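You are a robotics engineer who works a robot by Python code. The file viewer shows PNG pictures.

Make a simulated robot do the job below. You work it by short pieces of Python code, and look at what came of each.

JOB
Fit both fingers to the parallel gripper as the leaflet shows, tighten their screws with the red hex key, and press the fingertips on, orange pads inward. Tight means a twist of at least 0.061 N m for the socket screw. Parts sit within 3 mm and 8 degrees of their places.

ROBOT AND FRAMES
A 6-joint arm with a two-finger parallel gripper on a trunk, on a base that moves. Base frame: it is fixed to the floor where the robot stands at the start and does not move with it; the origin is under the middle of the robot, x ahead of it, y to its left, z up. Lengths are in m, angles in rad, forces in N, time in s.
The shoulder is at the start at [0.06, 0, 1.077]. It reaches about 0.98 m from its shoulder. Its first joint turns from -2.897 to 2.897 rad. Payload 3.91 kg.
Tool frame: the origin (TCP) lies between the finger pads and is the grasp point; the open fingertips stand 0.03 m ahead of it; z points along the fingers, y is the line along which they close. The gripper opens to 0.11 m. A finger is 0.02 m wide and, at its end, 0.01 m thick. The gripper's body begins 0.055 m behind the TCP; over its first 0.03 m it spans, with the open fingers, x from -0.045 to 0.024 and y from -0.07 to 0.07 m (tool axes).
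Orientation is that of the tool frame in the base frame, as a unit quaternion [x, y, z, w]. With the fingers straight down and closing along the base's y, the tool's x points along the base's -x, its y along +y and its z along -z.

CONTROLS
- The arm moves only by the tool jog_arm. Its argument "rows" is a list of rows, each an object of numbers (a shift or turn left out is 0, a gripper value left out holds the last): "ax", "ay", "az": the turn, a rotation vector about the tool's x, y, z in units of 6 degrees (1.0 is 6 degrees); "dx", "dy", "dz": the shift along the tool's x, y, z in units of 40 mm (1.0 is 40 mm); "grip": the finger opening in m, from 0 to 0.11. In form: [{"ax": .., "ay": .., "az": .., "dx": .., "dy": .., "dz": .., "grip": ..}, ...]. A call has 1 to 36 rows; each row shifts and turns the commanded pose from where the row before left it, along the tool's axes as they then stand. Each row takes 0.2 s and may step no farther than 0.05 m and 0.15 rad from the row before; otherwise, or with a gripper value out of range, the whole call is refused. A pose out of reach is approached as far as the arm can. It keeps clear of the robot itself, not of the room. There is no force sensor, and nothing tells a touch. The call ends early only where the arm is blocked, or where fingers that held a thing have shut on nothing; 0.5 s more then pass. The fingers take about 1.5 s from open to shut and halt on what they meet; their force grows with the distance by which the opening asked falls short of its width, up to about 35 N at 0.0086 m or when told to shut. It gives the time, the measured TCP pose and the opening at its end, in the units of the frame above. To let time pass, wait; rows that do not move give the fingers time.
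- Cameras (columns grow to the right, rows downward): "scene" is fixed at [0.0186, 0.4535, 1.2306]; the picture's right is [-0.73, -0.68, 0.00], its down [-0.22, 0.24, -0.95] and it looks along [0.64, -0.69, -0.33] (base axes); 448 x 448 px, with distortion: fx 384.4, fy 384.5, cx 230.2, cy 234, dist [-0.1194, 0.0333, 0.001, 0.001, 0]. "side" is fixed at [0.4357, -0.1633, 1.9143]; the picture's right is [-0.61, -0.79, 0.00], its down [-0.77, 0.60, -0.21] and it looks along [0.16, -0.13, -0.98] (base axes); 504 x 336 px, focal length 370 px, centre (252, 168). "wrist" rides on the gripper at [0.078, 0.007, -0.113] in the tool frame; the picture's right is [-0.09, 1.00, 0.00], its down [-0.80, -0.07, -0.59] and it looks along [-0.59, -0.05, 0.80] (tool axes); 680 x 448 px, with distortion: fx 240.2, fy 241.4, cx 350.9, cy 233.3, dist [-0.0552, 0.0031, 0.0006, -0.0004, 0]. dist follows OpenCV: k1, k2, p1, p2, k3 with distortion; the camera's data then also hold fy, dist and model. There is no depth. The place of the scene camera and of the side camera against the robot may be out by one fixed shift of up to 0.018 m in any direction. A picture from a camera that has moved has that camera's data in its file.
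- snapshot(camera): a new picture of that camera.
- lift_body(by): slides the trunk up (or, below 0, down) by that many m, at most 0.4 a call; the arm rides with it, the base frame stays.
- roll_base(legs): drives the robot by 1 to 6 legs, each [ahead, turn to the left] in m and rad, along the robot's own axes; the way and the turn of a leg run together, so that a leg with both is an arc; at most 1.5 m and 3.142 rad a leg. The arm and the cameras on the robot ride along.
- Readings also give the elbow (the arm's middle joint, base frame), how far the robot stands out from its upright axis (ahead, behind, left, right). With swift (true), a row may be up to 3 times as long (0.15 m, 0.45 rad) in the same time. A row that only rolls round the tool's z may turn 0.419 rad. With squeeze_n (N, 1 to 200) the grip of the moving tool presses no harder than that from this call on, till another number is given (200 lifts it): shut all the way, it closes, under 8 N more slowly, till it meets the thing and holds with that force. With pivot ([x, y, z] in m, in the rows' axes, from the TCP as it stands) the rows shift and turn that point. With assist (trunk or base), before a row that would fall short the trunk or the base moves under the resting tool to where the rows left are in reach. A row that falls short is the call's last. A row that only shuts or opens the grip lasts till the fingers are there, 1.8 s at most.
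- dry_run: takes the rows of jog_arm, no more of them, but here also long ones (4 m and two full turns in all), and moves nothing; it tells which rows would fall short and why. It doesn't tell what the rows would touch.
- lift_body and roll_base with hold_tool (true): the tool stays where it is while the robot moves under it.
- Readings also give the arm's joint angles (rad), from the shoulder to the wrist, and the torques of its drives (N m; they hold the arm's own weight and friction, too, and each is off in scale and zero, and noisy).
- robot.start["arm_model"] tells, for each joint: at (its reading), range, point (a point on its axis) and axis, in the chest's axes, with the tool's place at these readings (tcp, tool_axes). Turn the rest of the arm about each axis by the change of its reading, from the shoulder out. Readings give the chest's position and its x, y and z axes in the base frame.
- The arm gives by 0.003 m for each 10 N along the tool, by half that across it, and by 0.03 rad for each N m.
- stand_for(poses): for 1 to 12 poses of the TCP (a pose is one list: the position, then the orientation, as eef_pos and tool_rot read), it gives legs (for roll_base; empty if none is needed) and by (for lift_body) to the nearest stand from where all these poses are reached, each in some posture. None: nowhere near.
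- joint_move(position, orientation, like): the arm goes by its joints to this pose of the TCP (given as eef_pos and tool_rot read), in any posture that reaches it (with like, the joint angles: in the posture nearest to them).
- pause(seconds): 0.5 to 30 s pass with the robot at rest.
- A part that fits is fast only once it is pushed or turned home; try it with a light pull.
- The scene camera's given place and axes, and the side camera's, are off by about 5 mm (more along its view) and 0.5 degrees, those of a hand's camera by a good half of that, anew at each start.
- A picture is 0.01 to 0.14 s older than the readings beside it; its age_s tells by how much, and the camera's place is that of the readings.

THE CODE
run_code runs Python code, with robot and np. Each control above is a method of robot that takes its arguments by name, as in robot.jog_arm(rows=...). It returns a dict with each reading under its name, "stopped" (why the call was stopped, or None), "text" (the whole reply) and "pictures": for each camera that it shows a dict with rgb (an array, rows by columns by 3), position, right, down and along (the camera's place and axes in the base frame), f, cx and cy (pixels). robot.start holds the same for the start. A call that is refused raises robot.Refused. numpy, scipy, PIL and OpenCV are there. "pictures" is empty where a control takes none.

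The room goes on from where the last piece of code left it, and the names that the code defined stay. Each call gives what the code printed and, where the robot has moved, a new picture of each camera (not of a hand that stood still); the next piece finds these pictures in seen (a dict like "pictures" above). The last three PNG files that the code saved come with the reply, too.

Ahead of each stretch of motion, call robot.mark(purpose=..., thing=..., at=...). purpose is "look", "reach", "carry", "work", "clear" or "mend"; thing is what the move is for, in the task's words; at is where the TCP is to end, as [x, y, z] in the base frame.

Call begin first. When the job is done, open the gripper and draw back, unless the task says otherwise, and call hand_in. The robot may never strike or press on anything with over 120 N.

Request:
begin()

```text
The code runs in /workdir/runs/start0.
time: 0.0
eef_pos: [0.1575, -0.428, 1.1682]
tool_rot: [0.0, 1.0, 0.0, -0.001]
opening: 0.11
joint angles: [1.347, 0.106, 0.0, 1.833, 0.0, 1.203, -1.346]
joint torques: [0.01, -12.32, 0.35, -9.15, 0.07, 0.04, 0.06]
elbow: [0.0794, -0.0782, 1.4704]
trunk travel left (down, up): [-0.502, 0.108]
robot x, y, heading: [-0.0, -0.0029, 0.004]
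stands out: [0.26, 0.26, 0.263, 0.498]
chest position: [0.0009, 0.0004, 1.0758]
chest axes: [[1.0, 0.0001, 0.0], [-0.0001, 1.0, 0.0], [0.0, 0.0, 1.0]]
at 0 s; pictures: scene, wrist, side
```

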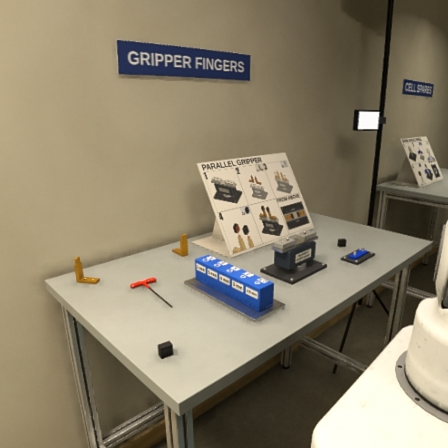

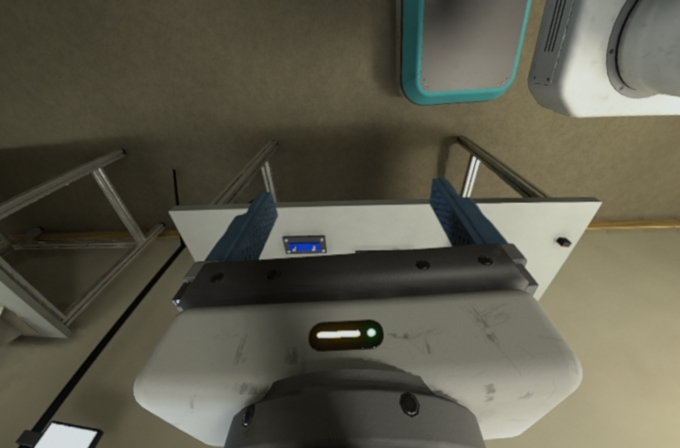

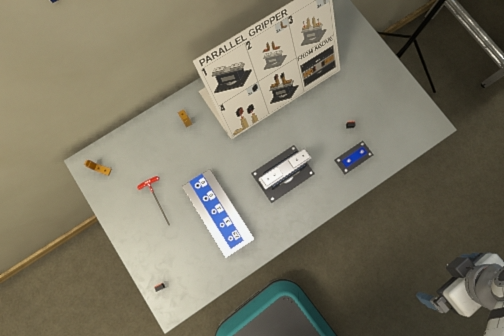

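```python
from PIL import Image
import cv2, json
S=robot.start
for k,v in S.items():
    if k not in('pictures',): print(k, v)
for c,p in S['pictures'].items():
    print(c,{k:(v if k!='rgb' else v.shape) for k,v in p.items()})
def up(img,box,s,name):
    x0,y0,x1,y1=box
    im=Image.fromarray(img[y0:y1,x0:x1]).resize((int((x1-x0)*s),int((y1-y0)*s)),Image.BICUBIC); im.save(name)
P=S['pictures']
up(P['side']['rgb'],(180,0,360,150),6,'a.png')
up(P['scene']['rgb'],(180,140,400,330),5,'b.png')
up(P['side']['rgb'],(60,90,400,310),4,'c.png')
```

```text
stopped None
text time: 0.0
eef_pos: [0.1575, -0.428, 1.1682]
tool_rot: [0.0, 1.0, 0.0, -0.001]
opening: 0.11
joint angles: [1.347, 0.106, 0.0, 1.833, 0.0, 1.203, -1.346]
joint torques: [0.01, -12.32, 0.35, -9.15, 0.07, 0.04, 0.06]
elbow: [0.0794, -0.0782, 1.4704]
trunk travel left (down, up): [-0.502, 0.108]
robot x, y, heading: [-0.0, -0.0029, 0.004]
stands out: [0.26, 0.26, 0.263, 0.498]
chest position: [0.0009, 0.0004, 1.0758]
chest axes: [[1.0, 0.0001, 0.0], [-0.0001, 1.0, 0.0], [0.0, 0.0, 1.0]]
time 0.0
eef_pos [0.1575, -0.428, 1.1682]
tool_rot [0.0, 1.0, 0.0, -0.001]
opening 0.11
joint angles [1.347, 0.106, 0.0, 1.833, 0.0, 1.203, -1.346]
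joint torques [0.01, -12.32, 0.35, -9.15, 0.07, 0.04, 0.06]
elbow [0.0794, -0.0782, 1.4704]
trunk travel left (down, up) [-0.502, 0.108]
robot x, y, heading [-0.0, -0.0029, 0.004]
stands out [0.26, 0.26, 0.263, 0.498]
chest position [0.0009, 0.0004, 1.0758]
chest axes [[1.0, 0.0001, 0.0], [-0.0001, 1.0, 0.0], [0.0, 0.0, 1.0]]
arm_model {'at': [1.34652, 0.10699, 0.0, 1.83207, -0.00017, 1.20253, -1.34652], 'range': [[-2.86234, 2.86234], [-1.46608, 2.05949], [0.0, 0.0], [0.03491, 2.56563], [-2.86234, 2.86234], [-2.00713, 2.00713], [-3.00197, 3.00197]], 'point': [[0.06, 0.0, -0.1598], [0.06, 0.0, 0.0002], [0.0629, -0.0125, 0.1195], [0.0779, -0.0783, 0.3938], [0.1055, -0.1992, 0.3865], [0.1577, -0.4281, 0.2959], [0.1577, -0.4281, 0.2259]], 'axis': [[0.0, 0.0, -1.0], [0.975, 0.2224, 0.0], [0.0, 0.0, 0.0], [0.975, 0.2224, 0.0], [0.2075, -0.9096, -0.36], [0.975, 0.2224, -0.0001], [-0.0001, 0.0, -1.0]], 'slides': [False, False, False, False, False, False, False], 'tcp': [0.1576, -0.4281, 0.0909], 'tool_axes': [[-1.0, 0.0001, 0.0001], [0.0001, 1.0, 0.0], [-0.0001, 0.0, -1.0]]}
scene {'position': array([0.0186, 0.4535, 1.2306]), 'right': array([-0.7315, -0.6818,  0.    ]), 'down': array([-0.2216,  0.2378, -0.9457]), 'along': array([ 0.6448, -0.6918, -0.325 ]), 'f': 384.4, 'cx': 230.2, 'cy': 234.0, 'fy': 384.5, 'dist': array([-0.1194,  0.0333,  0.001 ,  0.001 ,  0.    ]), 'model': 'radial', 'age_s': 0.034, 'rgb': (448, 448, 3)}
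wrist {'position': array([ 0.0799, -0.4214,  1.2801]), 'right': array([8.95e-02, 9.96e-01, 5.00e-04]), 'down': array([ 0.8007, -0.0722,  0.5947]), 'along': array([ 0.5923, -0.0528, -0.8039]), 'f': 240.2, 'cx': 350.9, 'cy': 233.3, 'fy': 241.4, 'dist': array([-0.0552,  0.0031,  0.0006, -0.0004,  0.    ]), 'model': 'radial', 'age_s': 0.037, 'rgb': (448, 680, 3)}
side {'position': array([ 0.4357, -0.1633,  1.9143]), 'right': array([-0.6106, -0.7919,  0.    ]), 'down': array([-0.7747,  0.5974, -0.2071]), 'along': array([ 0.164 , -0.1265, -0.9783]), 'f': 370.2, 'cx': 252.0, 'cy': 168.0, 'age_s': 0.039, 'rgb': (336, 504, 3)}
at 0 s; pictures: a.png, b.png, c.png
```

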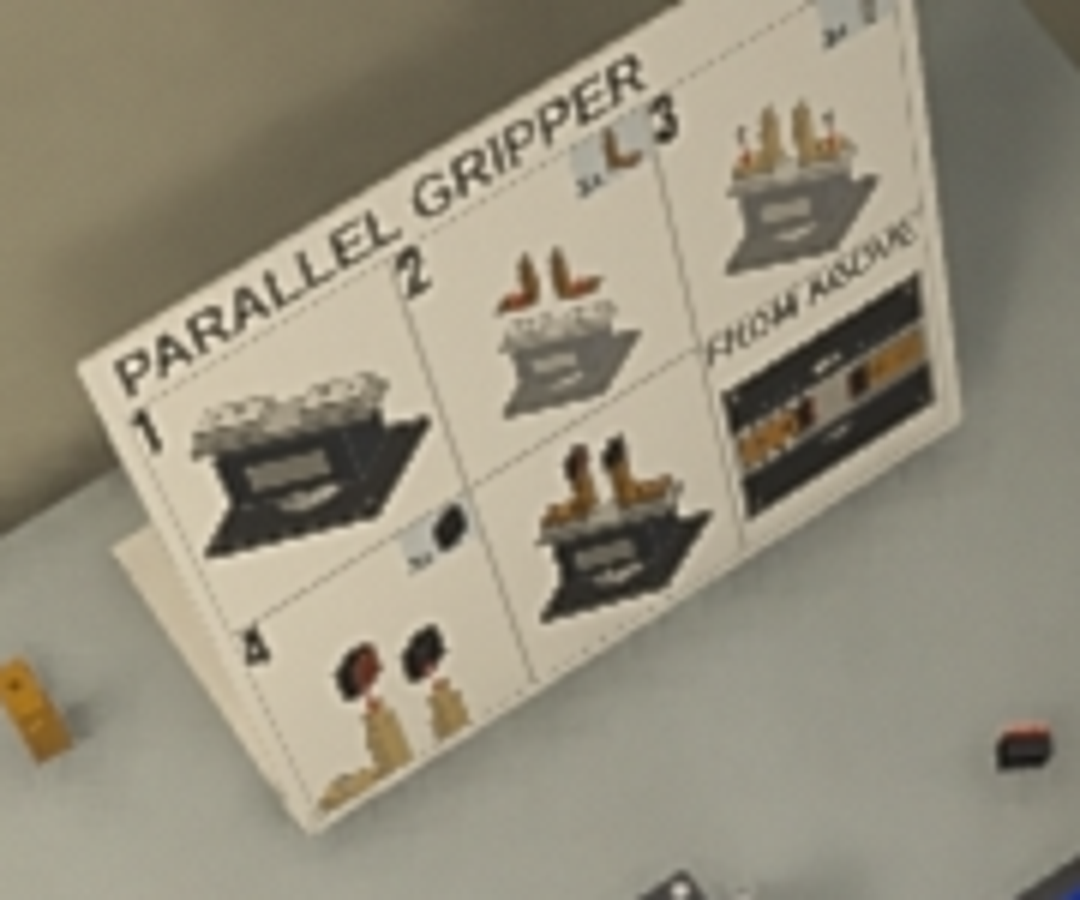

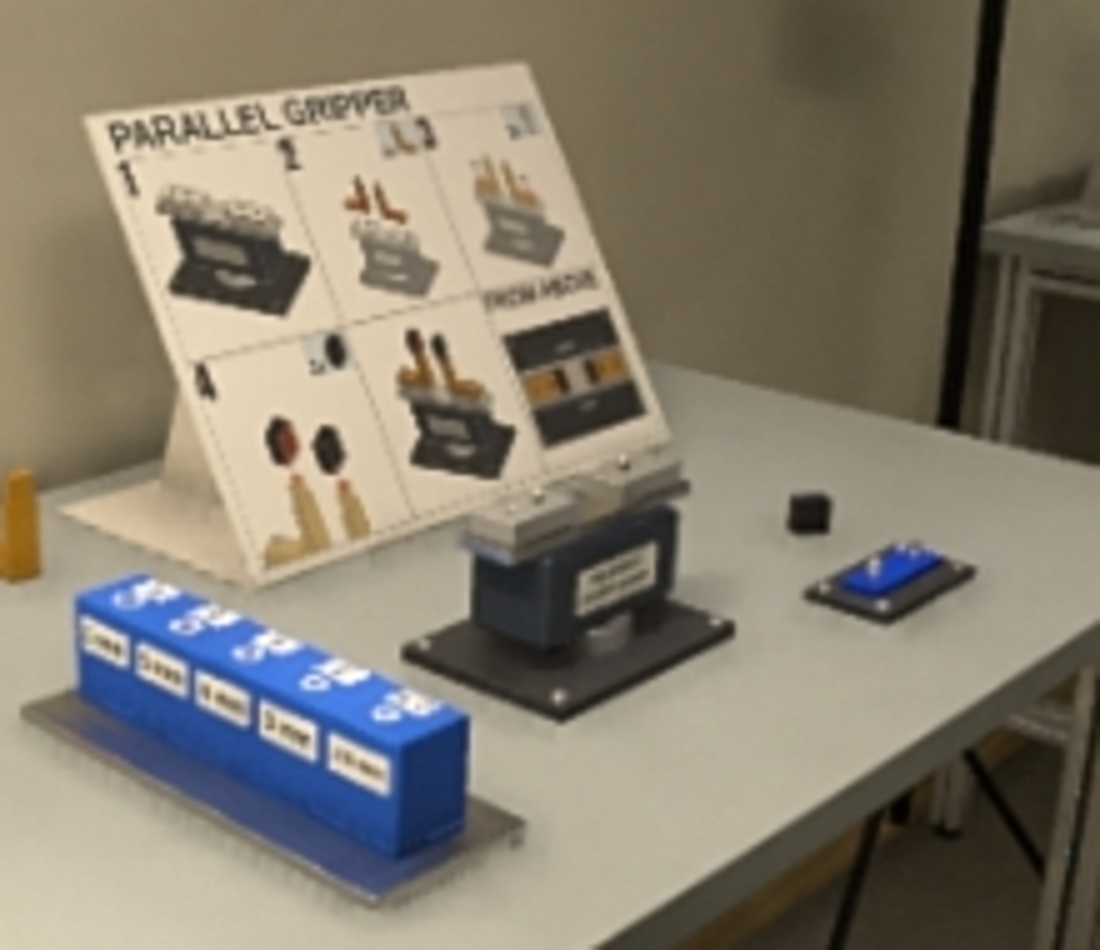

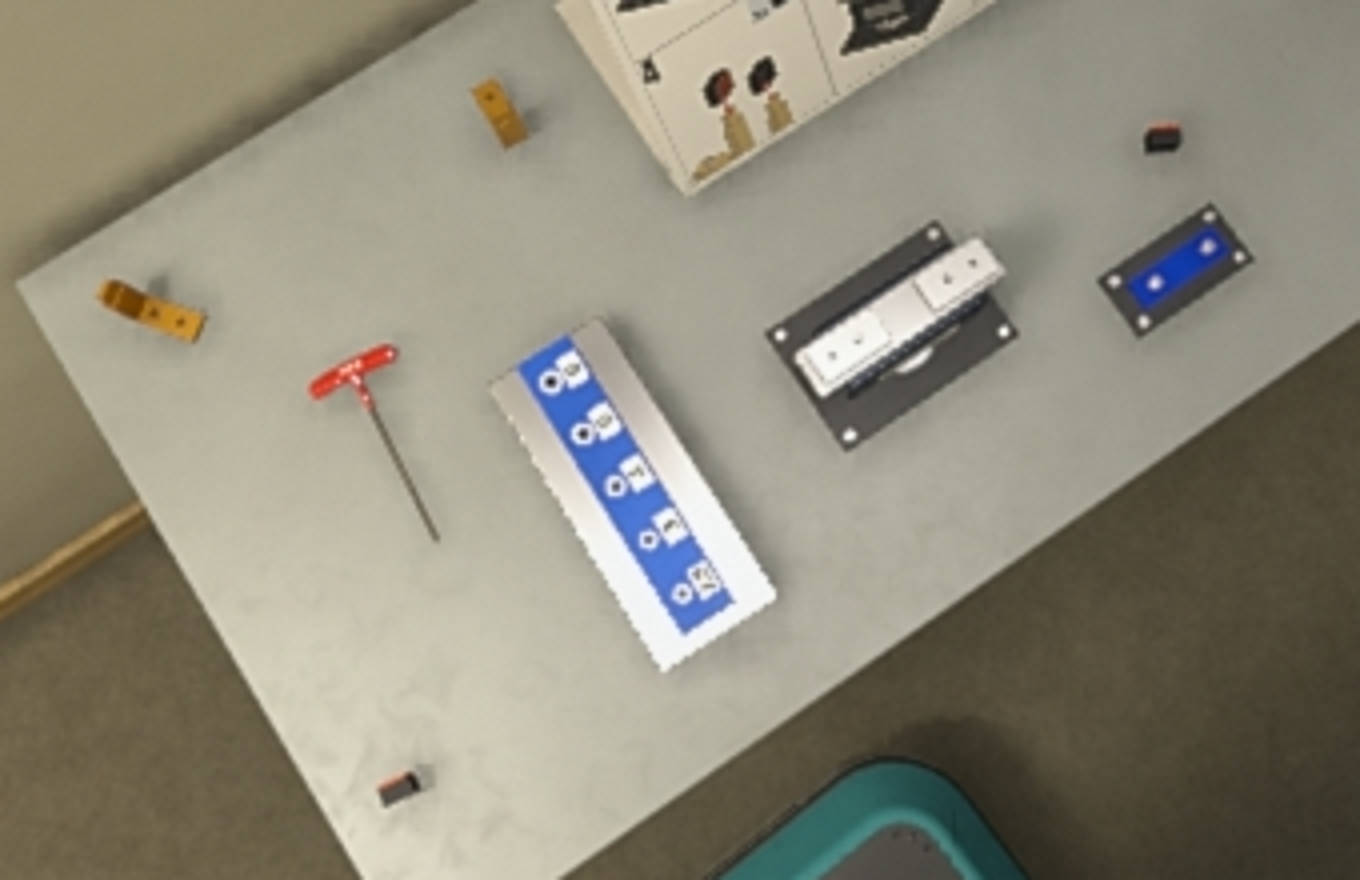

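```python
from scipy.spatial.transform import Rotation as Rot
from scipy.optimize import least_squares
import time
def camK(c):
    K=np.array([[c['f'],0,c['cx']],[0,c.get('fy',c['f']),c['cy']],[0,0,1.]])
    D=np.array(c.get('dist',np.zeros(5)),float)
    return K,D
def camR(c):
    M=np.array([c['right'],c['down'],c['along']],float).T
    u,s,vt=np.linalg.svd(M); return u@vt
def ray(c,u,v):
    K,D=camK(c)
    p=cv2.undistortPointsIter(np.array([[[u,v]]],float),K,D,None,None,(3,50,1e-9))[0,0]
    d=camR(c)@np.array([p[0],p[1],1.]); return np.array(c['position'],float),d/np.linalg.norm(d)
def proj(c,X):
    K,D=camK(c); X=np.atleast_2d(np.array(X,float))
    Y=(X-np.array(c['position']))@camR(c)
    return cv2.projectPoints(Y,np.zeros(3),np.zeros(3),K,D)[0][:,0]
def onz(c,u,v,z):
    o,d=ray(c,u,v); return o+d*(z-o[2])/d[2]
def tri(obs):
    A=np.zeros((3,3));b=np.zeros(3)
    for c,u,v in obs:
        o,d=ray(c,u,v); M=np.eye(3)-np.outer(d,d);A+=M;b+=M@o
    X=np.linalg.solve(A,b)
    return X,[np.round(proj(c,X)[0]-[u,v],1) for c,u,v in obs]
def snap(cam,n=6):
    ims=[]
    for i in range(n):
        r=robot.snapshot(camera=cam); p=r['pictures'][cam]; ims.append(p['rgb'].astype(float))
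    p=dict(p); p['rgb']=np.clip(np.mean(ims,0)+.5,0,255).astype(np.uint8); p['rd']={k:v for k,v in r.items() if k!='pictures'}
    return p
np.set_printoptions(precision=4,suppress=True,linewidth=150)
t=time.time()
sc0=snap('scene',4); sd0=snap('side',4)
print(time.time()-t, sd0['rd'])
from PIL import ImageDraw
def view(c,box,s,name,pts=None,lines=None,grid=10,gain=1.0,gamma=1.0):
    x0,y0,x1,y1=[int(b) for b in box]
    img=c['rgb'] if isinstance(c,dict) else c
    x0=max(x0,0);y0=max(y0,0);x1=min(x1,img.shape[1]);y1=min(y1,img.shape[0])
    a=img[y0:y1,x0:x1].astype(float)/255
    a=np.clip((a*gain)**gamma*255,0,255).astype(np.uint8)
    im=Image.fromarray(a).resize((int((x1-x0)*s),int((y1-y0)*s)),Image.BICUBIC)
    d=ImageDraw.Draw(im)
    f=lambda u,v:((u-x0+.5)*s,(v-y0+.5)*s)
    if grid:
        for u in range((x0//grid+1)*grid,x1,grid):
            X=f(u,0)[0]; d.line([X,0,X,7],fill=(255,255,0)); d.text((X+2,7),str(u),fill=(255,255,0))
            for v in range((y0//grid+1)*grid,y1,grid):
                Y=f(u,v)[1]; d.point([X,Y],fill=(0,255,255))
        for v in range((y0//grid+1)*grid,y1,grid):
            Y=f(0,v)[1]; d.line([0,Y,7,Y],fill=(255,255,0)); d.text((9,Y-5),str(v),fill=(255,255,0))
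    if pts is not None:
        for u,v in pts:
            X,Y=f(u,v); d.line([X-5,Y,X+5,Y],fill=(255,0,255)); d.line([X,Y-5,X,Y+5],fill=(255,0,255))
    if lines is not None:
        for L in lines:
            d.line([f(u,v) for u,v in L],fill=(0,255,0))
    im.save(name); return im
view(sc0,(30,220,210,380),6,'a.png')
view(sc0,(240,215,390,300),8,'b.png')
view(sd0,(240,110,390,210),8,'c.png')
```

```text
3.0631277561187744 {'stopped': None, 'text': 'taken', 'taken': ''}
at 0 s; pictures: a.png, b.png, c.png
```

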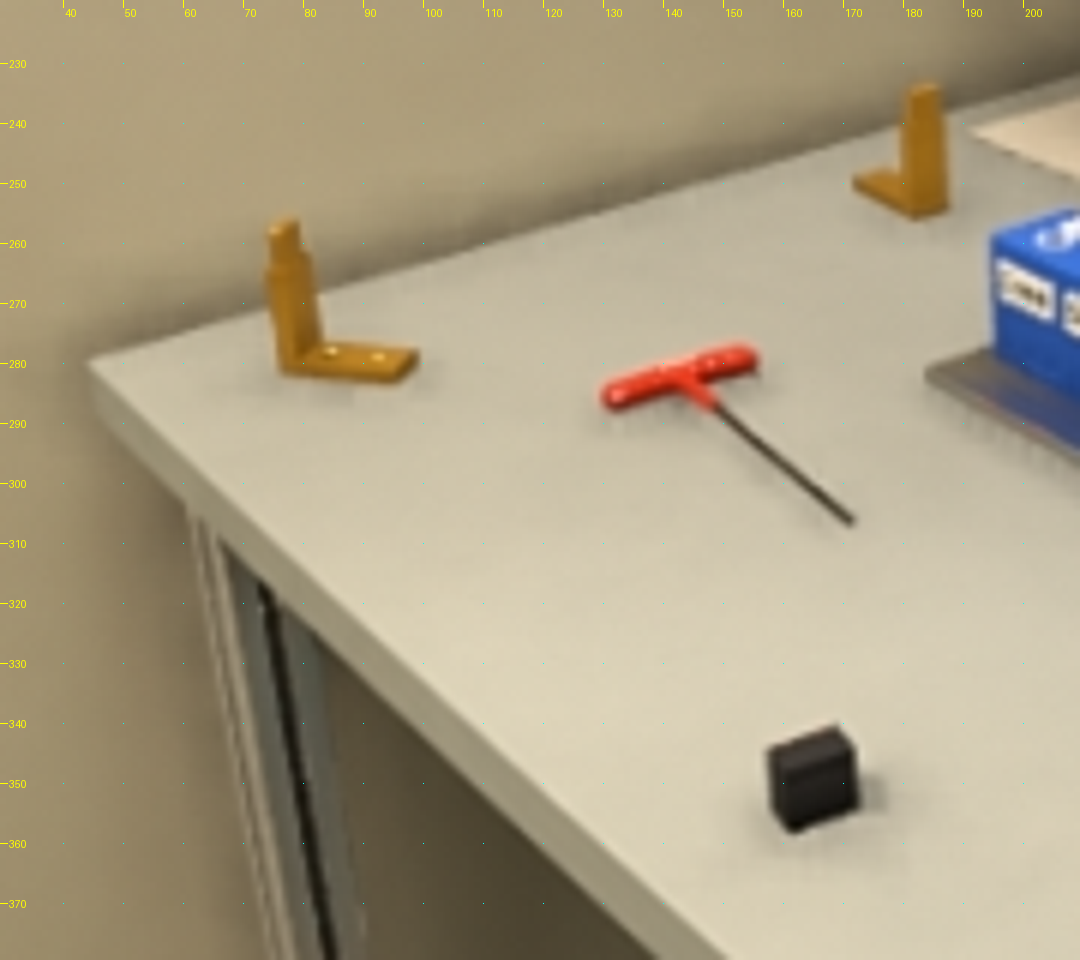

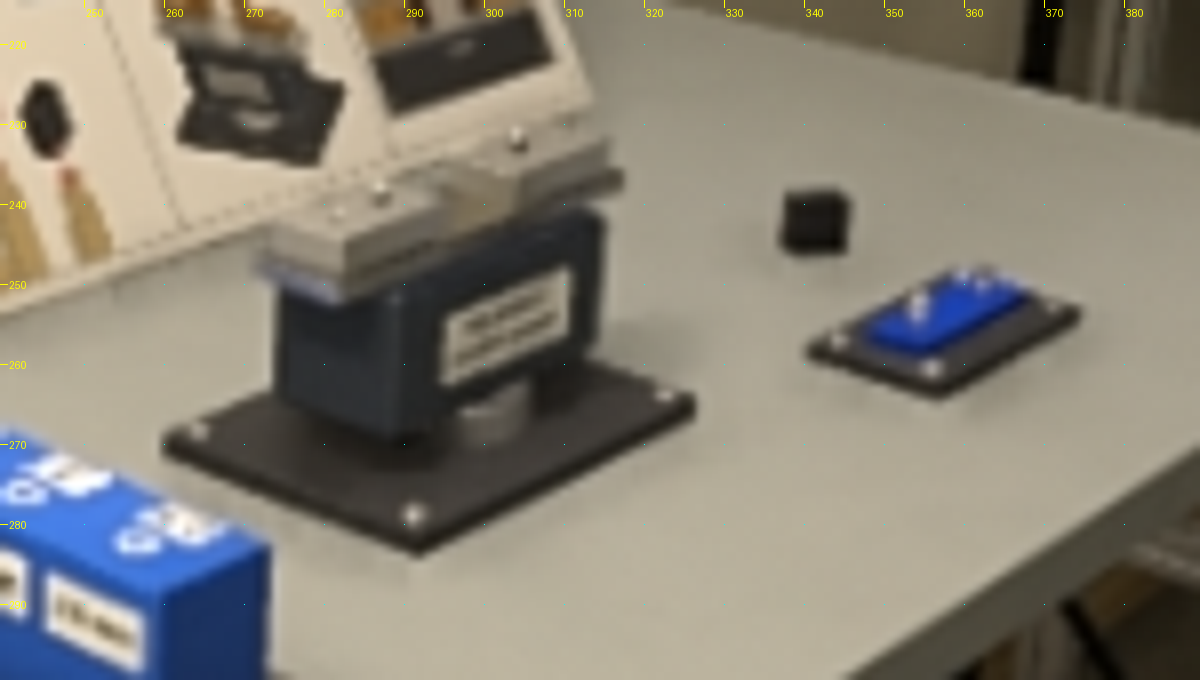

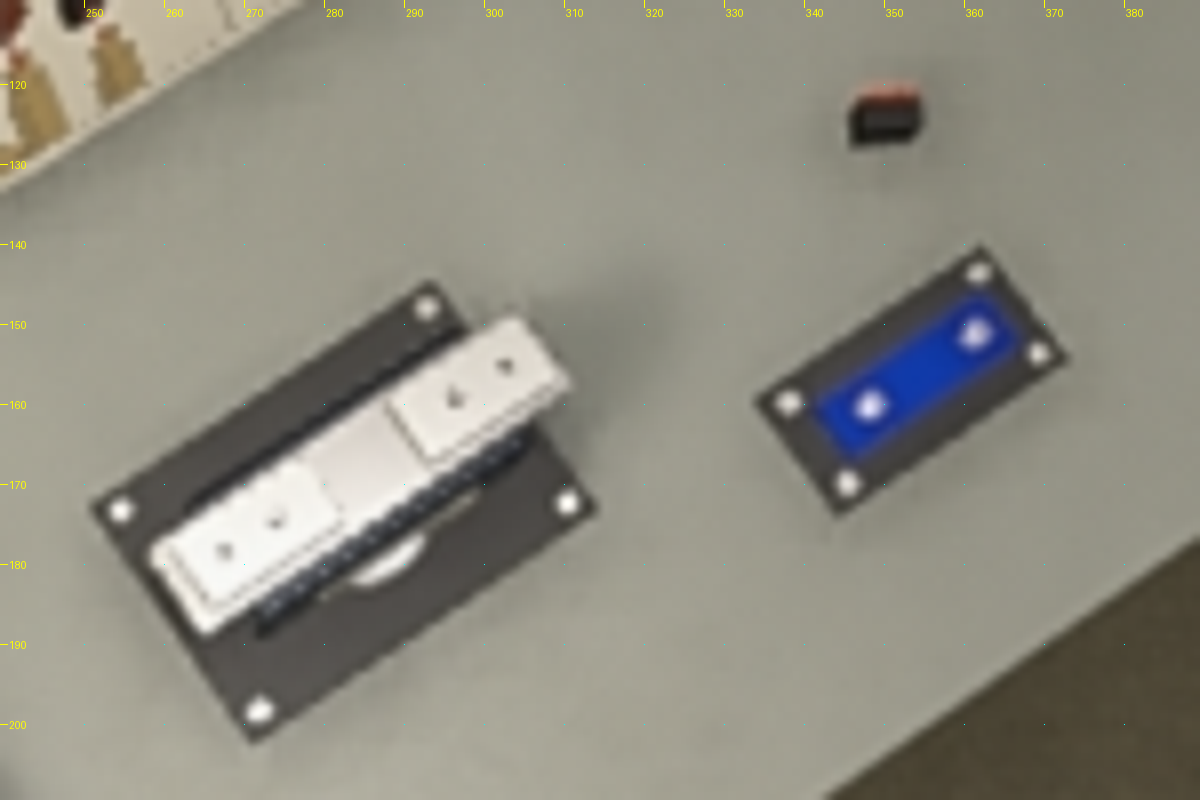

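```python
wr0=snap('wrist',4)
view(sd0,(60,95,200,235),8,'a.png')
view(sd0,(140,160,270,336),6,'b.png')
view(wr0,(160,180,620,270),3.3,'c.png',grid=20)
pairs={'plate_FL':((291.2,278.7),(272,198.2)),'plate_BL':((264.2,268.3),(254.5,173.2)),'plate_FR':((322.5,263.8),(310.4,172.2)),
'pinL':((287,238.5),(274,174.5)),'pinR':((304,231.8),(296.3,159.2)),'holeL':((281.8,240.8),(267.5,178.3)),
'sh_FL':((356,260.5),(345.5,169.8)),'sh_BL':((344.3,257),(338.1,159.7)),'sh_FR':((371,252.7),(369.3,153.5)),
'scr1':((354.5,251.8),(348.3,160)),'scr2':((362.5,248.3),(361.3,151)),'tabBL':((44,280),(64,160.5)),'keytip':((171.5,306.3),(169,224.5))}
for k,(a,b) in pairs.items():
    print(k,*tri([(sc0,*a),(sd0,*b)]))
```

```text
plate_FL [ 0.5097 -0.2985  0.8063] [array([-0.7, -0. ]), array([0.6, 0.2])]
plate_BL [ 0.6022 -0.3041  0.8055] [array([-0.9, -0.1]), array([0.7, 0.2])]
plate_FR [ 0.5011 -0.4408  0.8046] [array([-0.5, -0. ]), array([0.4, 0.2])]
pinL [ 0.5526 -0.3335  0.8954] [array([-0.7, -0. ]), array([0.6, 0.2])]
pinR [ 0.5492 -0.4104  0.8955] [array([-0.4, -0. ]), array([0.4, 0.1])]
holeL [ 0.555  -0.3129  0.8939] [array([-0.9, -0.1]), array([0.8, 0.3])]
sh_FL [ 0.442  -0.5307  0.8034] [array([-0.2,  0. ]), array([0.2, 0.1])]
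sh_BL [ 0.4803 -0.5334  0.8029] [array([-0.1,  0. ]), array([0.1, 0. ])]
sh_FR [ 0.4363 -0.623   0.802 ] [array([-0.1,  0. ]), array([0.1, 0.1])]
scr1 [ 0.4594 -0.5521  0.8194] [array([-0.4,  0. ]), array([0.3, 0.1])]
scr2 [ 0.457  -0.6029  0.8166] [array([-0.2,  0. ]), array([0.2, 0.1])]
tabBL [0.9967 0.1366 0.7938] [array([-1.4, -0.4]), array([ 1.3, -0. ])]
keytip [ 0.6348 -0.0089  0.799 ] [array([-1.6, -0.3]), array([1.2, 0.2])]
at 0 s; pictures: a.png, b.png, c.png
```

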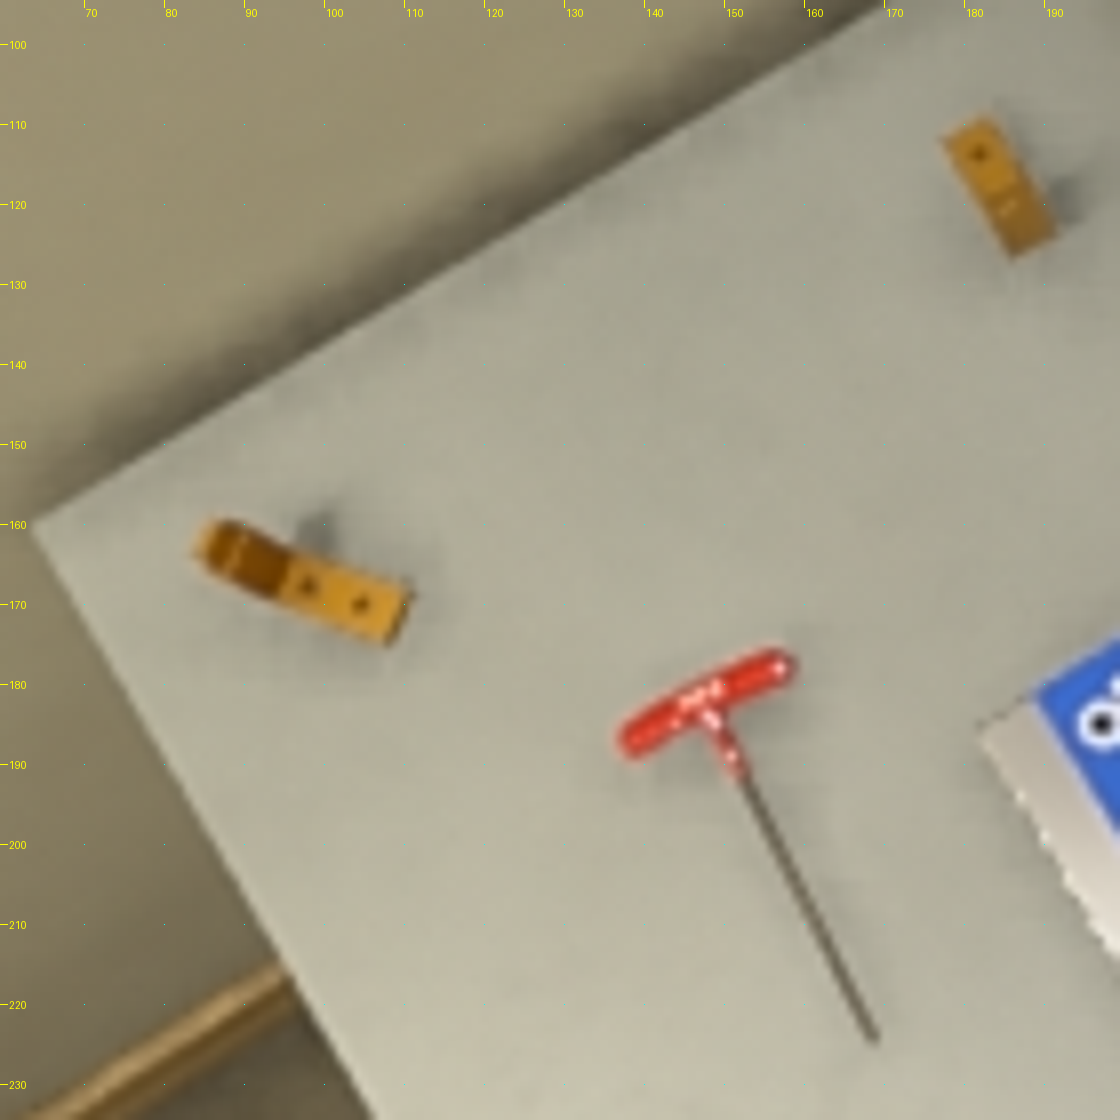

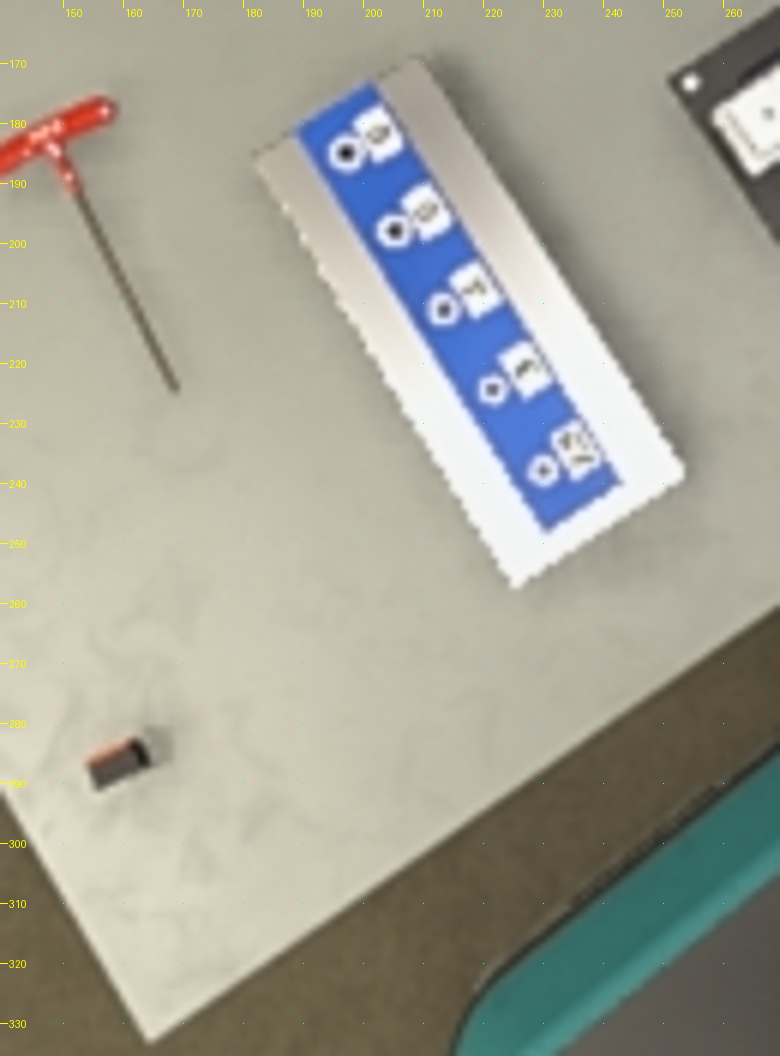

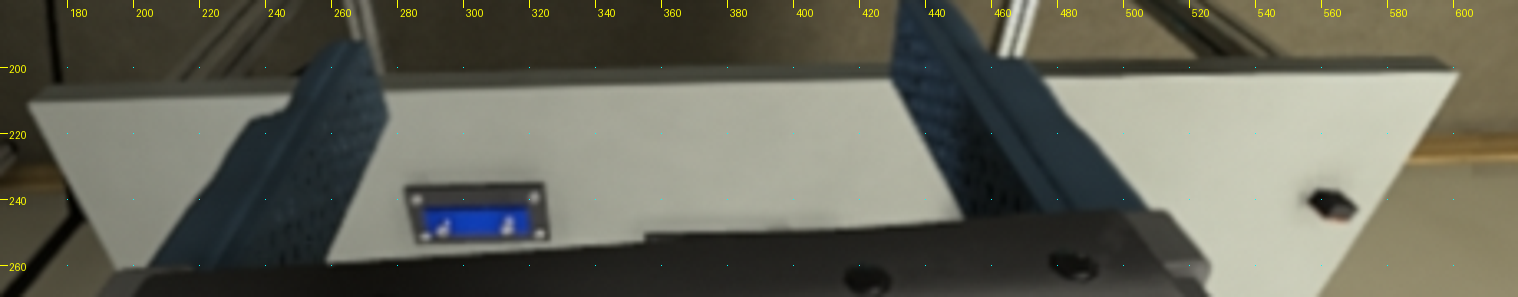

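```python
pairs2={'fA_h1':((84.7,278),(98,167.7)),'fA_h2':((92.4,278.7),(104.6,170)),'fA_top':((76.8,257),(85.3,161.8)),
'fB_top':((183.5,234),(185.3,120)),'key_L':((132,285.3),(138.7,187)),'key_R':((153.5,278.8),(156.8,177.7)),
'tip1_top':((164.3,343.8),(158.3,287.5)),'tip2_top':((341.5,238.5),(351,124.2)),
'rack25':((256.7,282),(230,237.7)),'rack3':((242.3,275.8),(221.5,224.2)),'tabFL':((179,403),(164.3,333)),'tabFR':((433,242.5),(456,130)),
'leafTL':((196.5,163),(193,60)),'leafBL':((231.5,256.5),(232.3,138.3)),'leafBR':((313.5,229),(340,70))}
X={}
for k,(a,b) in {**pairs,**pairs2}.items():
    X[k],e=tri([(sc0,*a),(sd0,*b)])
    if k in pairs2: print(k,X[k],e)
for n,uv in [('fB_h2',(181.8,113.6)),('c1',(177.3,112)),('c2',(183,109)),('c3',(191.6,123.6)),('c4',(186,126.7))]: print(n,onz(sd0,*uv,0.8))
for n,uv in [('r6',(197.3,185)),('r5',(205.2,197.8)),('r4',(213.4,211))]: print(n,onz(sd0,*uv,X['rack3'][2]))
for k,uv in [('sh_FL',(321.5,239.3)),('sh_BL',(323.3,250.3)),('sh_FR',(285.8,240)),('tabFL',(602,201.7)),('tabFR',(168,210.7)),('tip1_top',(565,242.5))]:
    print(k,proj(wr0,X[k]),uv)
```

```text
fA_h1 [0.9077 0.0626 0.8043] [array([-1.7, -0.5]), array([1.6, 0. ])]
fA_h2 [0.8891 0.0504 0.8043] [array([-1.8, -0.5]), array([1.7, 0.1])]
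fA_top [0.9203 0.0703 0.8622] [array([-1.8, -0.5]), array([1.7, 0. ])]
fB_top [ 0.8476 -0.2321  0.8643] [array([-0.6, -0.1]), array([0.6, 0.1])]
key_L [ 0.7824 -0.0018  0.8033] [array([-1.6, -0.4]), array([1.4, 0.1])]
key_R [ 0.7726 -0.0612  0.8037] [array([-1.4, -0.3]), array([1.2, 0.1])]
tip1_top [0.5043 0.1121 0.8232] [array([-2.3, -0.4]), array([1.5, 0.1])]
tip2_top [ 0.542  -0.6324  0.8198] [array([ 0.1, -0. ]), array([-0.1, -0. ])]
rack25 [ 0.4895 -0.131   0.8643] [array([-1.4, -0.1]), array([1. , 0.3])]
rack3 [ 0.5339 -0.1346  0.8636] [array([-1.4, -0.2]), array([1.1, 0.3])]
tabFL [0.3938 0.1739 0.7992] [array([-3.4, -0.5]), array([1.9, 0.2])]
tabFR [ 0.3268 -0.8974  0.7884] [array([ 0.1, -0. ]), array([-0.1, -0.1])]
leafTL [ 0.8887 -0.3274  1.0581] [array([-0.6, -0.1]), array([0.8, 0.2])]
leafBL [ 0.7344 -0.3177  0.7989] [array([-0.5, -0.1]), array([0.5, 0.1])]
leafBR [ 0.709  -0.7396  0.7885] [array([0.1, 0. ]), array([-0.1, -0. ])]
fB_h2 [ 0.8985 -0.2387  0.8   ]
c1 [ 0.9116 -0.2304  0.8   ]
c2 [ 0.9087 -0.2506  0.8   ]
c3 [ 0.8524 -0.2439  0.8   ]
c4 [ 0.8548 -0.2239  0.8   ]
r6 [ 0.6683 -0.1442  0.8636]
r5 [ 0.6246 -0.1404  0.8636]
r4 [ 0.58   -0.1366  0.8636]
sh_FL [[320.4107 239.0326]] (321.5, 239.3)
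sh_BL [[321.8088 250.5653]] (323.3, 250.3)
sh_FR [[284.1341 239.5023]] (285.8, 240)
tabFL [[607.2133 201.2615]] (602, 201.7)
tabFR [[165.6545 208.5497]] (168, 210.7)
tip1_top [[570.8556 244.9285]] (565, 242.5)
at 0 s; pictures: none, as the robot has not moved
```

```python
print('leg foot',onz(wr0,460,138,0.0),onz(wr0,275,142,0.0),'trunk front',onz(wr0,600,117,0.90),'base front',onz(wr0,460,103,0.25))
AM=S['arm_model']
def fk(q,allp=False):
    pts=np.array(AM['point'],float);ax=np.array(AM['axis'],float)
    T=np.eye(4);out=[]
    for i in range(7):
        out.append(T[:3,:3]@pts[i]+T[:3,3])
        if np.linalg.norm(ax[i])<.5: continue
        R=Rot.from_rotvec(ax[i]/np.linalg.norm(ax[i])*(q[i]-AM['at'][i])).as_matrix()
        M=np.eye(4);M[:3,:3]=R;M[:3,3]=pts[i]-R@pts[i];T=T@M
    p=T[:3,:3]@np.array(AM['tcp'])+T[:3,3];R=T[:3,:3]@np.array(AM['tool_axes']).T
    return (p,R,out) if allp else (p,R)
def ik(p,R,q0,chest):
    rg=np.array(AM['range']);idx=[0,1,3,4,5,6]
    def f(x):
        q=np.zeros(7);q[idx]=x;a,b=fk(q)
        return np.r_[a+chest-p,0.3*Rot.from_matrix(R.T@b).as_rotvec()]
    s=least_squares(f,np.clip(np.array(q0)[idx],rg[idx,0]+1e-3,rg[idx,1]-1e-3),bounds=(rg[idx,0],rg[idx,1]))
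    q=np.zeros(7);q[idx]=s.x;return q,np.linalg.norm(s.fun)
def Rdown(h,tilt=0):
    # h: heading of the tool's x in degrees; tilt about tool y (positive: fingers lean toward tool +x)
    h=np.radians(h);x=np.array([np.cos(h),np.sin(h),0]);z=np.array([0,0,-1.])
    return np.array([x,np.cross(z,x),z]).T@Rot.from_rotvec([0,np.radians(tilt),0]).as_matrix()
def pose7(p,R): return [float(v) for v in list(p)+list(Rot.from_matrix(R).as_quat())]
poses=[((0.92,0.07,0.85),213),((0.92,0.07,0.95),213),((0.85,-0.232,0.85),173),((0.55,-0.35,0.95),177),((0.457,-0.6,0.83),177),((0.542,-0.632,0.82),150),((0.504,0.112,0.82),170),((0.555,-0.313,1.08),177)]
print(robot.stand_for(poses=[pose7(p,Rdown(h)) for p,h in poses])['text'])
for dx in (0.10,0.12,0.13):
    print(dx)
    for p,h in poses: print('  ',p,*ik(np.array(p),Rdown(h),[0.2,.5,0,1.2,0,1.3,0],np.array([dx,0,1.0762])))
view(wr0,(380,0,680,220),4,'a.png',grid=20,gamma=.7)
view(sc0,(100,300,448,448),4,'b.png',grid=20,gamma=.7)
view(sd0,(380,230,504,336),8,'c.png',grid=20,gamma=.7)
```

```text
leg foot [0.461  0.1167 0.    ] [ 0.398  -0.8481  0.    ] trunk front [ 0.1731 -0.0438  0.9   ] base front [ 0.2512 -0.0095  0.25  ]
legs: [[0.0, -0.588], [0.2704, 0.0], [0.0, 0.588]]
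by: 0.0
0.1
   (0.92, 0.07, 0.85) [-0.0918  1.3495  0.      0.5187 -0.0001  1.2733 -0.4843] 5.6158943085009824e-11
   (0.92, 0.07, 0.95) [-0.0918  1.2511  0.      0.4515 -0.0001  1.4389 -0.4843] 4.343441807034846e-09
   (0.85, -0.232, 0.85) [ 0.3244  1.1757  0.      0.8842 -0.0001  1.0817 -0.2024] 2.1262079116859586e-12
   (0.55, -0.35, 0.95) [ 0.7314  0.5517  0.      1.8301 -0.      0.7598 -0.6792] 4.189413493739286e-09
   (0.457, -0.6, 0.83) [ 1.1111  1.0385  0.      1.2399 -0.      0.8631 -1.0589] 5.553495772750808e-11
   (0.542, -0.632, 0.82) [ 1.0271  1.2631  0.      0.7854 -0.0001  1.0931 -0.5037] 3.157341841018431e-08
   (0.504, 0.112, 0.82) [-0.3145  0.6095  0.      2.3565  0.0001  0.1756  0.4887] 1.3683104965966735e-08
   (0.555, -0.313, 1.08) [ 0.6701  0.334   0.      1.774  -0.0001  1.0336 -0.6179] 1.2161901728727481e-11
0.12
   (0.92, 0.07, 0.85) [-0.0943  1.237   0.      0.7548 -0.0001  1.1498 -0.4818] 1.2770005287066448e-08
   (0.92, 0.07, 0.95) [-0.0943  1.1208  0.      0.7175 -0.0001  1.3033 -0.4818] 6.085443606952319e-09
   (0.85, -0.232, 0.85) [ 0.3334  1.1129  0.      1.0172 -0.0001  1.0114 -0.2114] 1.4976159291852092e-09
   (0.55, -0.35, 0.95) [ 0.7576  0.5241  0.      1.8812 -0.      0.7363 -0.7054] 1.4511864656610937e-08
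   (0.457, -0.6, 0.83) [ 1.1382  1.0185  0.      1.2839 -0.      0.8392 -1.086 ] 6.598269249856219e-11
   (0.542, -0.632, 0.82) [ 1.0506  1.2236  0.      0.8698 -0.0001  1.0481 -0.5272] 6.209380909432921e-10
   (0.504, 0.112, 0.82) [-0.3325  0.5947  0.      2.4113  0.0002  0.1355  0.5067] 1.1494002727451067e-11
   (0.555, -0.313, 1.08) [ 0.6955  0.299   0.      1.8256 -0.0001  1.0169 -0.6433] 5.153574840731758e-11
0.13
   (0.92, 0.07, 0.85) [-0.0956  1.1958  0.      0.8417 -0.0001  1.1041 -0.4805] 9.444467825776002e-11
   (0.92, 0.07, 0.95) [-0.0956  1.0754  0.      0.8091 -0.0001  1.257  -0.4805] 1.645580324925894e-11
   (0.85, -0.232, 0.85) [ 0.3381  1.0851  0.      1.0765 -0.0001  0.98   -0.216 ] 8.147096178886418e-11
   (0.55, -0.35, 0.95) [ 0.7713  0.5107  0.      1.9058 -0.      0.7251 -0.7191] 2.182064713986771e-15
   (0.457, -0.6, 0.83) [ 1.1521  1.0092  0.      1.3043 -0.      0.828  -1.0999] 7.328833099902692e-11
   (0.542, -0.632, 0.82) [ 1.0626  1.2062  0.      0.9072 -0.0001  1.0281 -0.5392] 9.112322657918329e-11
   (0.504, 0.112, 0.82) [-0.3423  0.588   0.      2.4383  0.0002  0.1152  0.5165] 5.264605561943997e-10
   (0.555, -0.313, 1.08) [ 0.7088  0.2819  0.      1.8505 -0.0001  1.0092 -0.6566] 1.0010942469385556e-10
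at 0 s; pictures: scene, wrist, side, a.png, b.png, c.png
```

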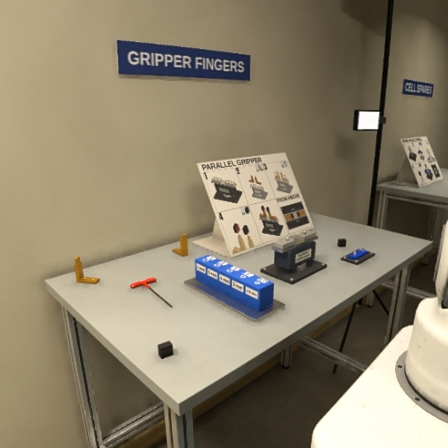

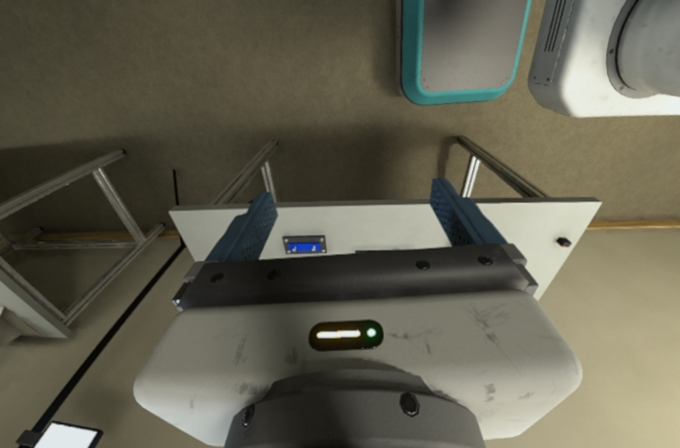

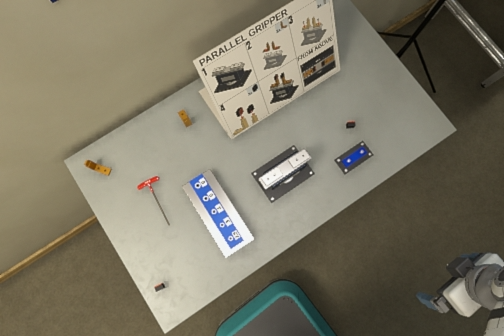

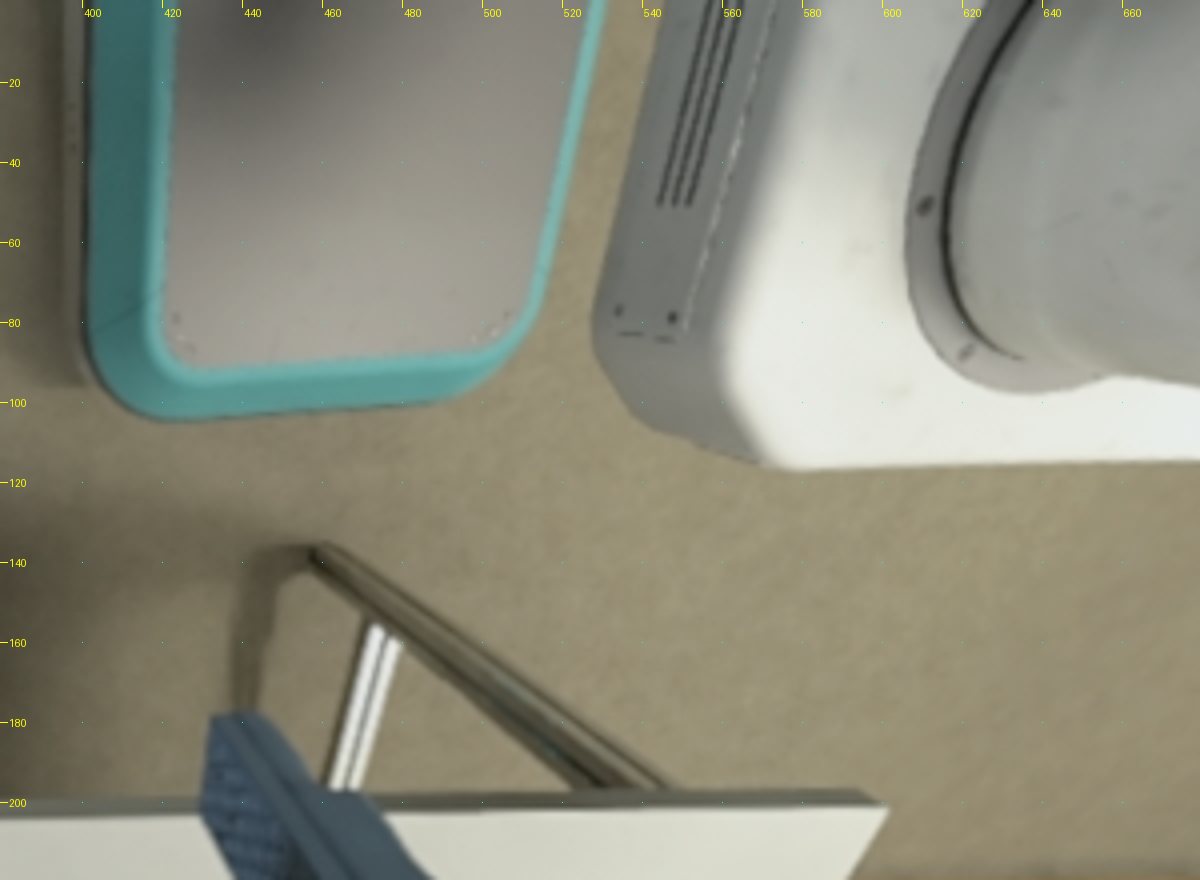

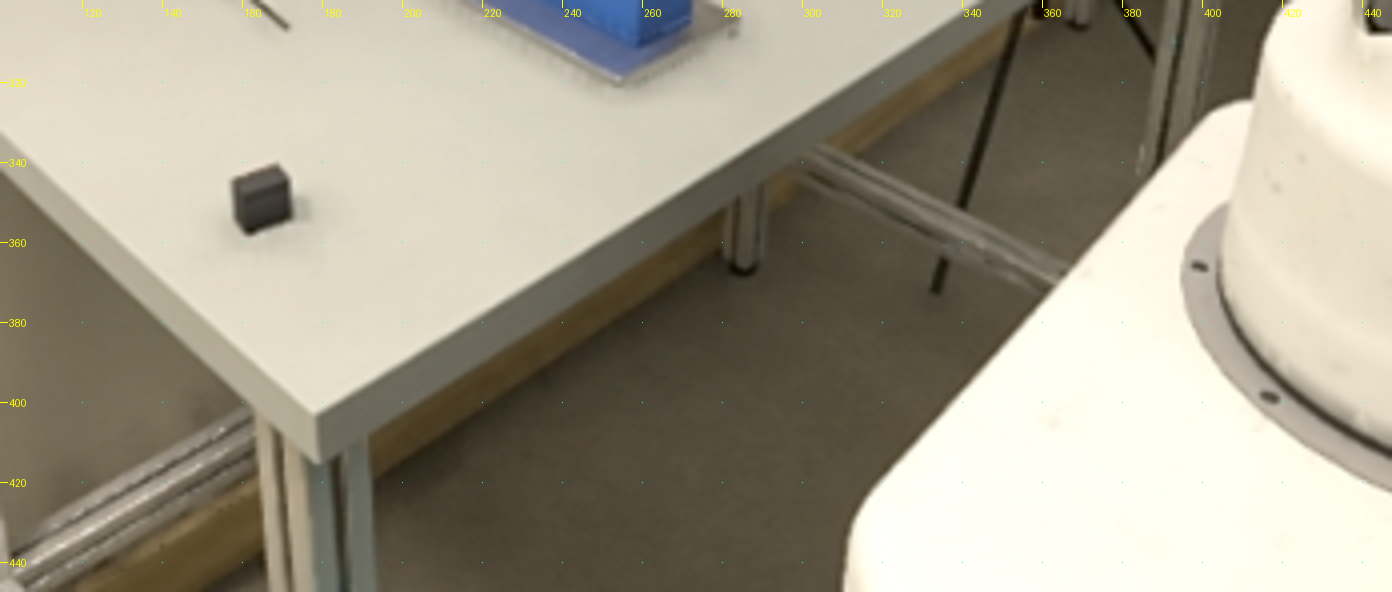

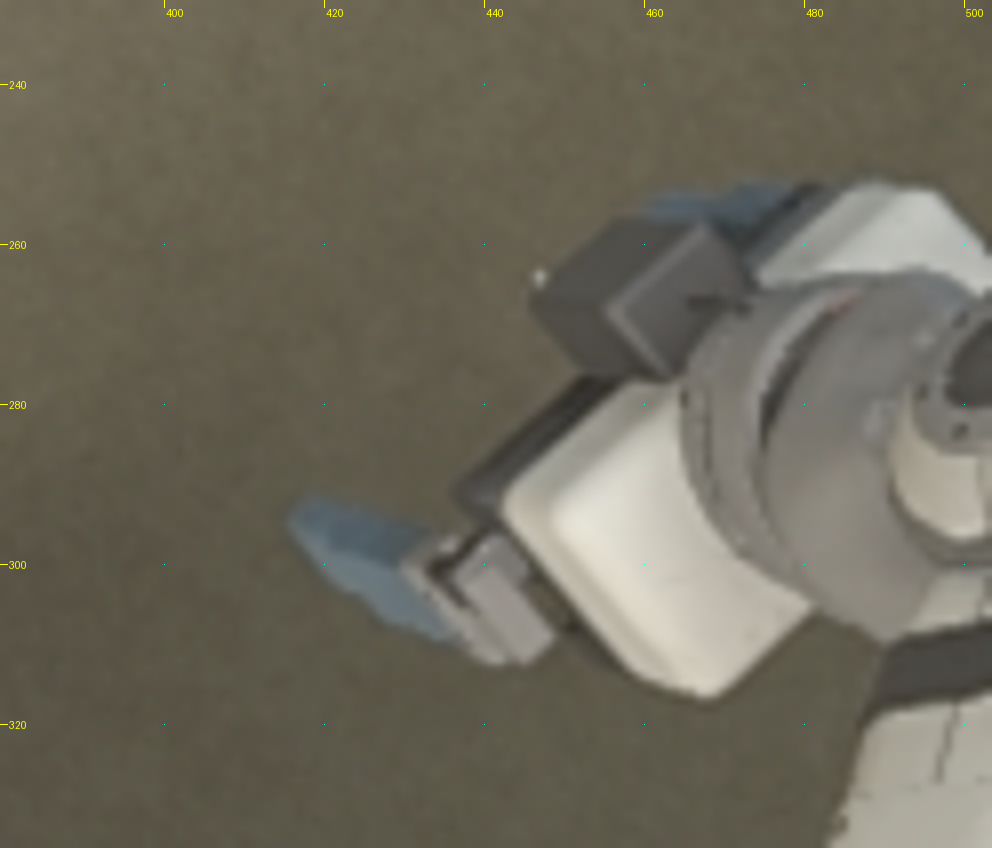

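```python
from scipy.interpolate import PchipInterpolator
def rows_from(p0,R0,poses):
    rows=[];p,R=np.array(p0),R0
    for P_,R_,g in poses:
        d=R.T@(np.array(P_)-p)/0.04; a=Rot.from_matrix(R.T@R_).as_rotvec()/np.radians(6)
        r=dict(dx=float(d[0]),dy=float(d[1]),dz=float(d[2]),ax=float(a[0]),ay=float(a[1]),az=float(a[2]))
        if g is not None: r['grip']=float(g)
        rows.append(r);p,R=np.array(P_),R_
    return rows
p0=np.array(S['eef_pos']);R0=Rot.from_quat(S['tool_rot']).as_matrix()
for p,h in poses:
    r=robot.dry_run(rows=rows_from(p0,R0,[((0.4,-0.3,1.05),R0,None),(np.array(p)-[0.12,0,0],Rdown(h),None)]))
    print(p,r['text'])
```

```text
(0.92, 0.07, 0.85) every row is in reach
(0.92, 0.07, 0.95) every row is in reach
(0.85, -0.232, 0.85) every row is in reach
(0.55, -0.35, 0.95) every row is in reach
(0.457, -0.6, 0.83) every row is in reach
(0.542, -0.632, 0.82) every row is in reach
(0.504, 0.112, 0.82) every row is in reach
(0.555, -0.313, 1.08) every row is in reach
at 0 s; pictures: scene, wrist, side
```

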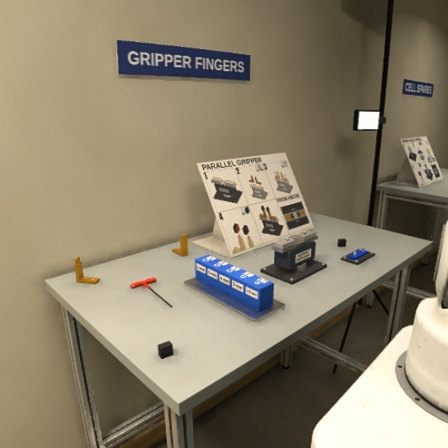

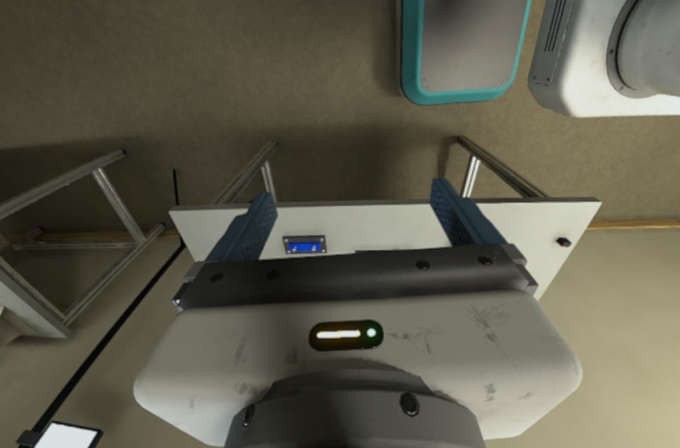

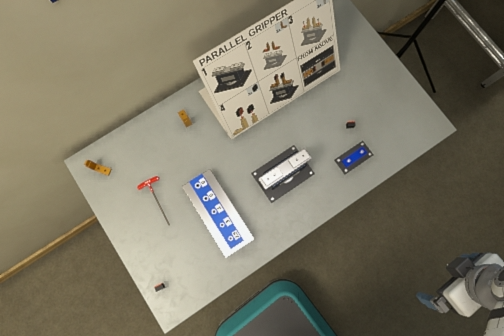

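```python
robot.mark(purpose='reach',thing='finger',at=[0.2775,-0.428,1.168])
r=robot.roll_base(legs=[[0.12,0.0]])
print(r['text']); last=r
for c,p in r['pictures'].items(): print(c,p['position'],p['along'])
```

```text
time: 1.4
eef_pos: [0.2798, -0.429, 1.1673]
tool_rot: [0.0, 1.0, 0.0, -0.001]
opening: 0.11
joint angles: [1.346, 0.106, 0.0, 1.833, 0.0, 1.203, -1.346]
joint torques: [-0.12, -12.7, -0.28, -9.02, 0.15, -0.08, 0.02]
elbow: [0.2017, -0.0777, 1.4714]
trunk travel left (down, up): [-0.502, 0.108]
robot x, y, heading: [0.1242, 0.0004, 0.002]
stands out: [0.26, 0.26, 0.263, 0.498]
chest position: [0.1227, -0.0003, 1.0766]
chest axes: [[1.0, 0.0001, 0.001], [-0.0001, 1.0, 0.0], [-0.001, 0.0, 1.0]]
at 1 s; pictures: scene, wrist, side
```

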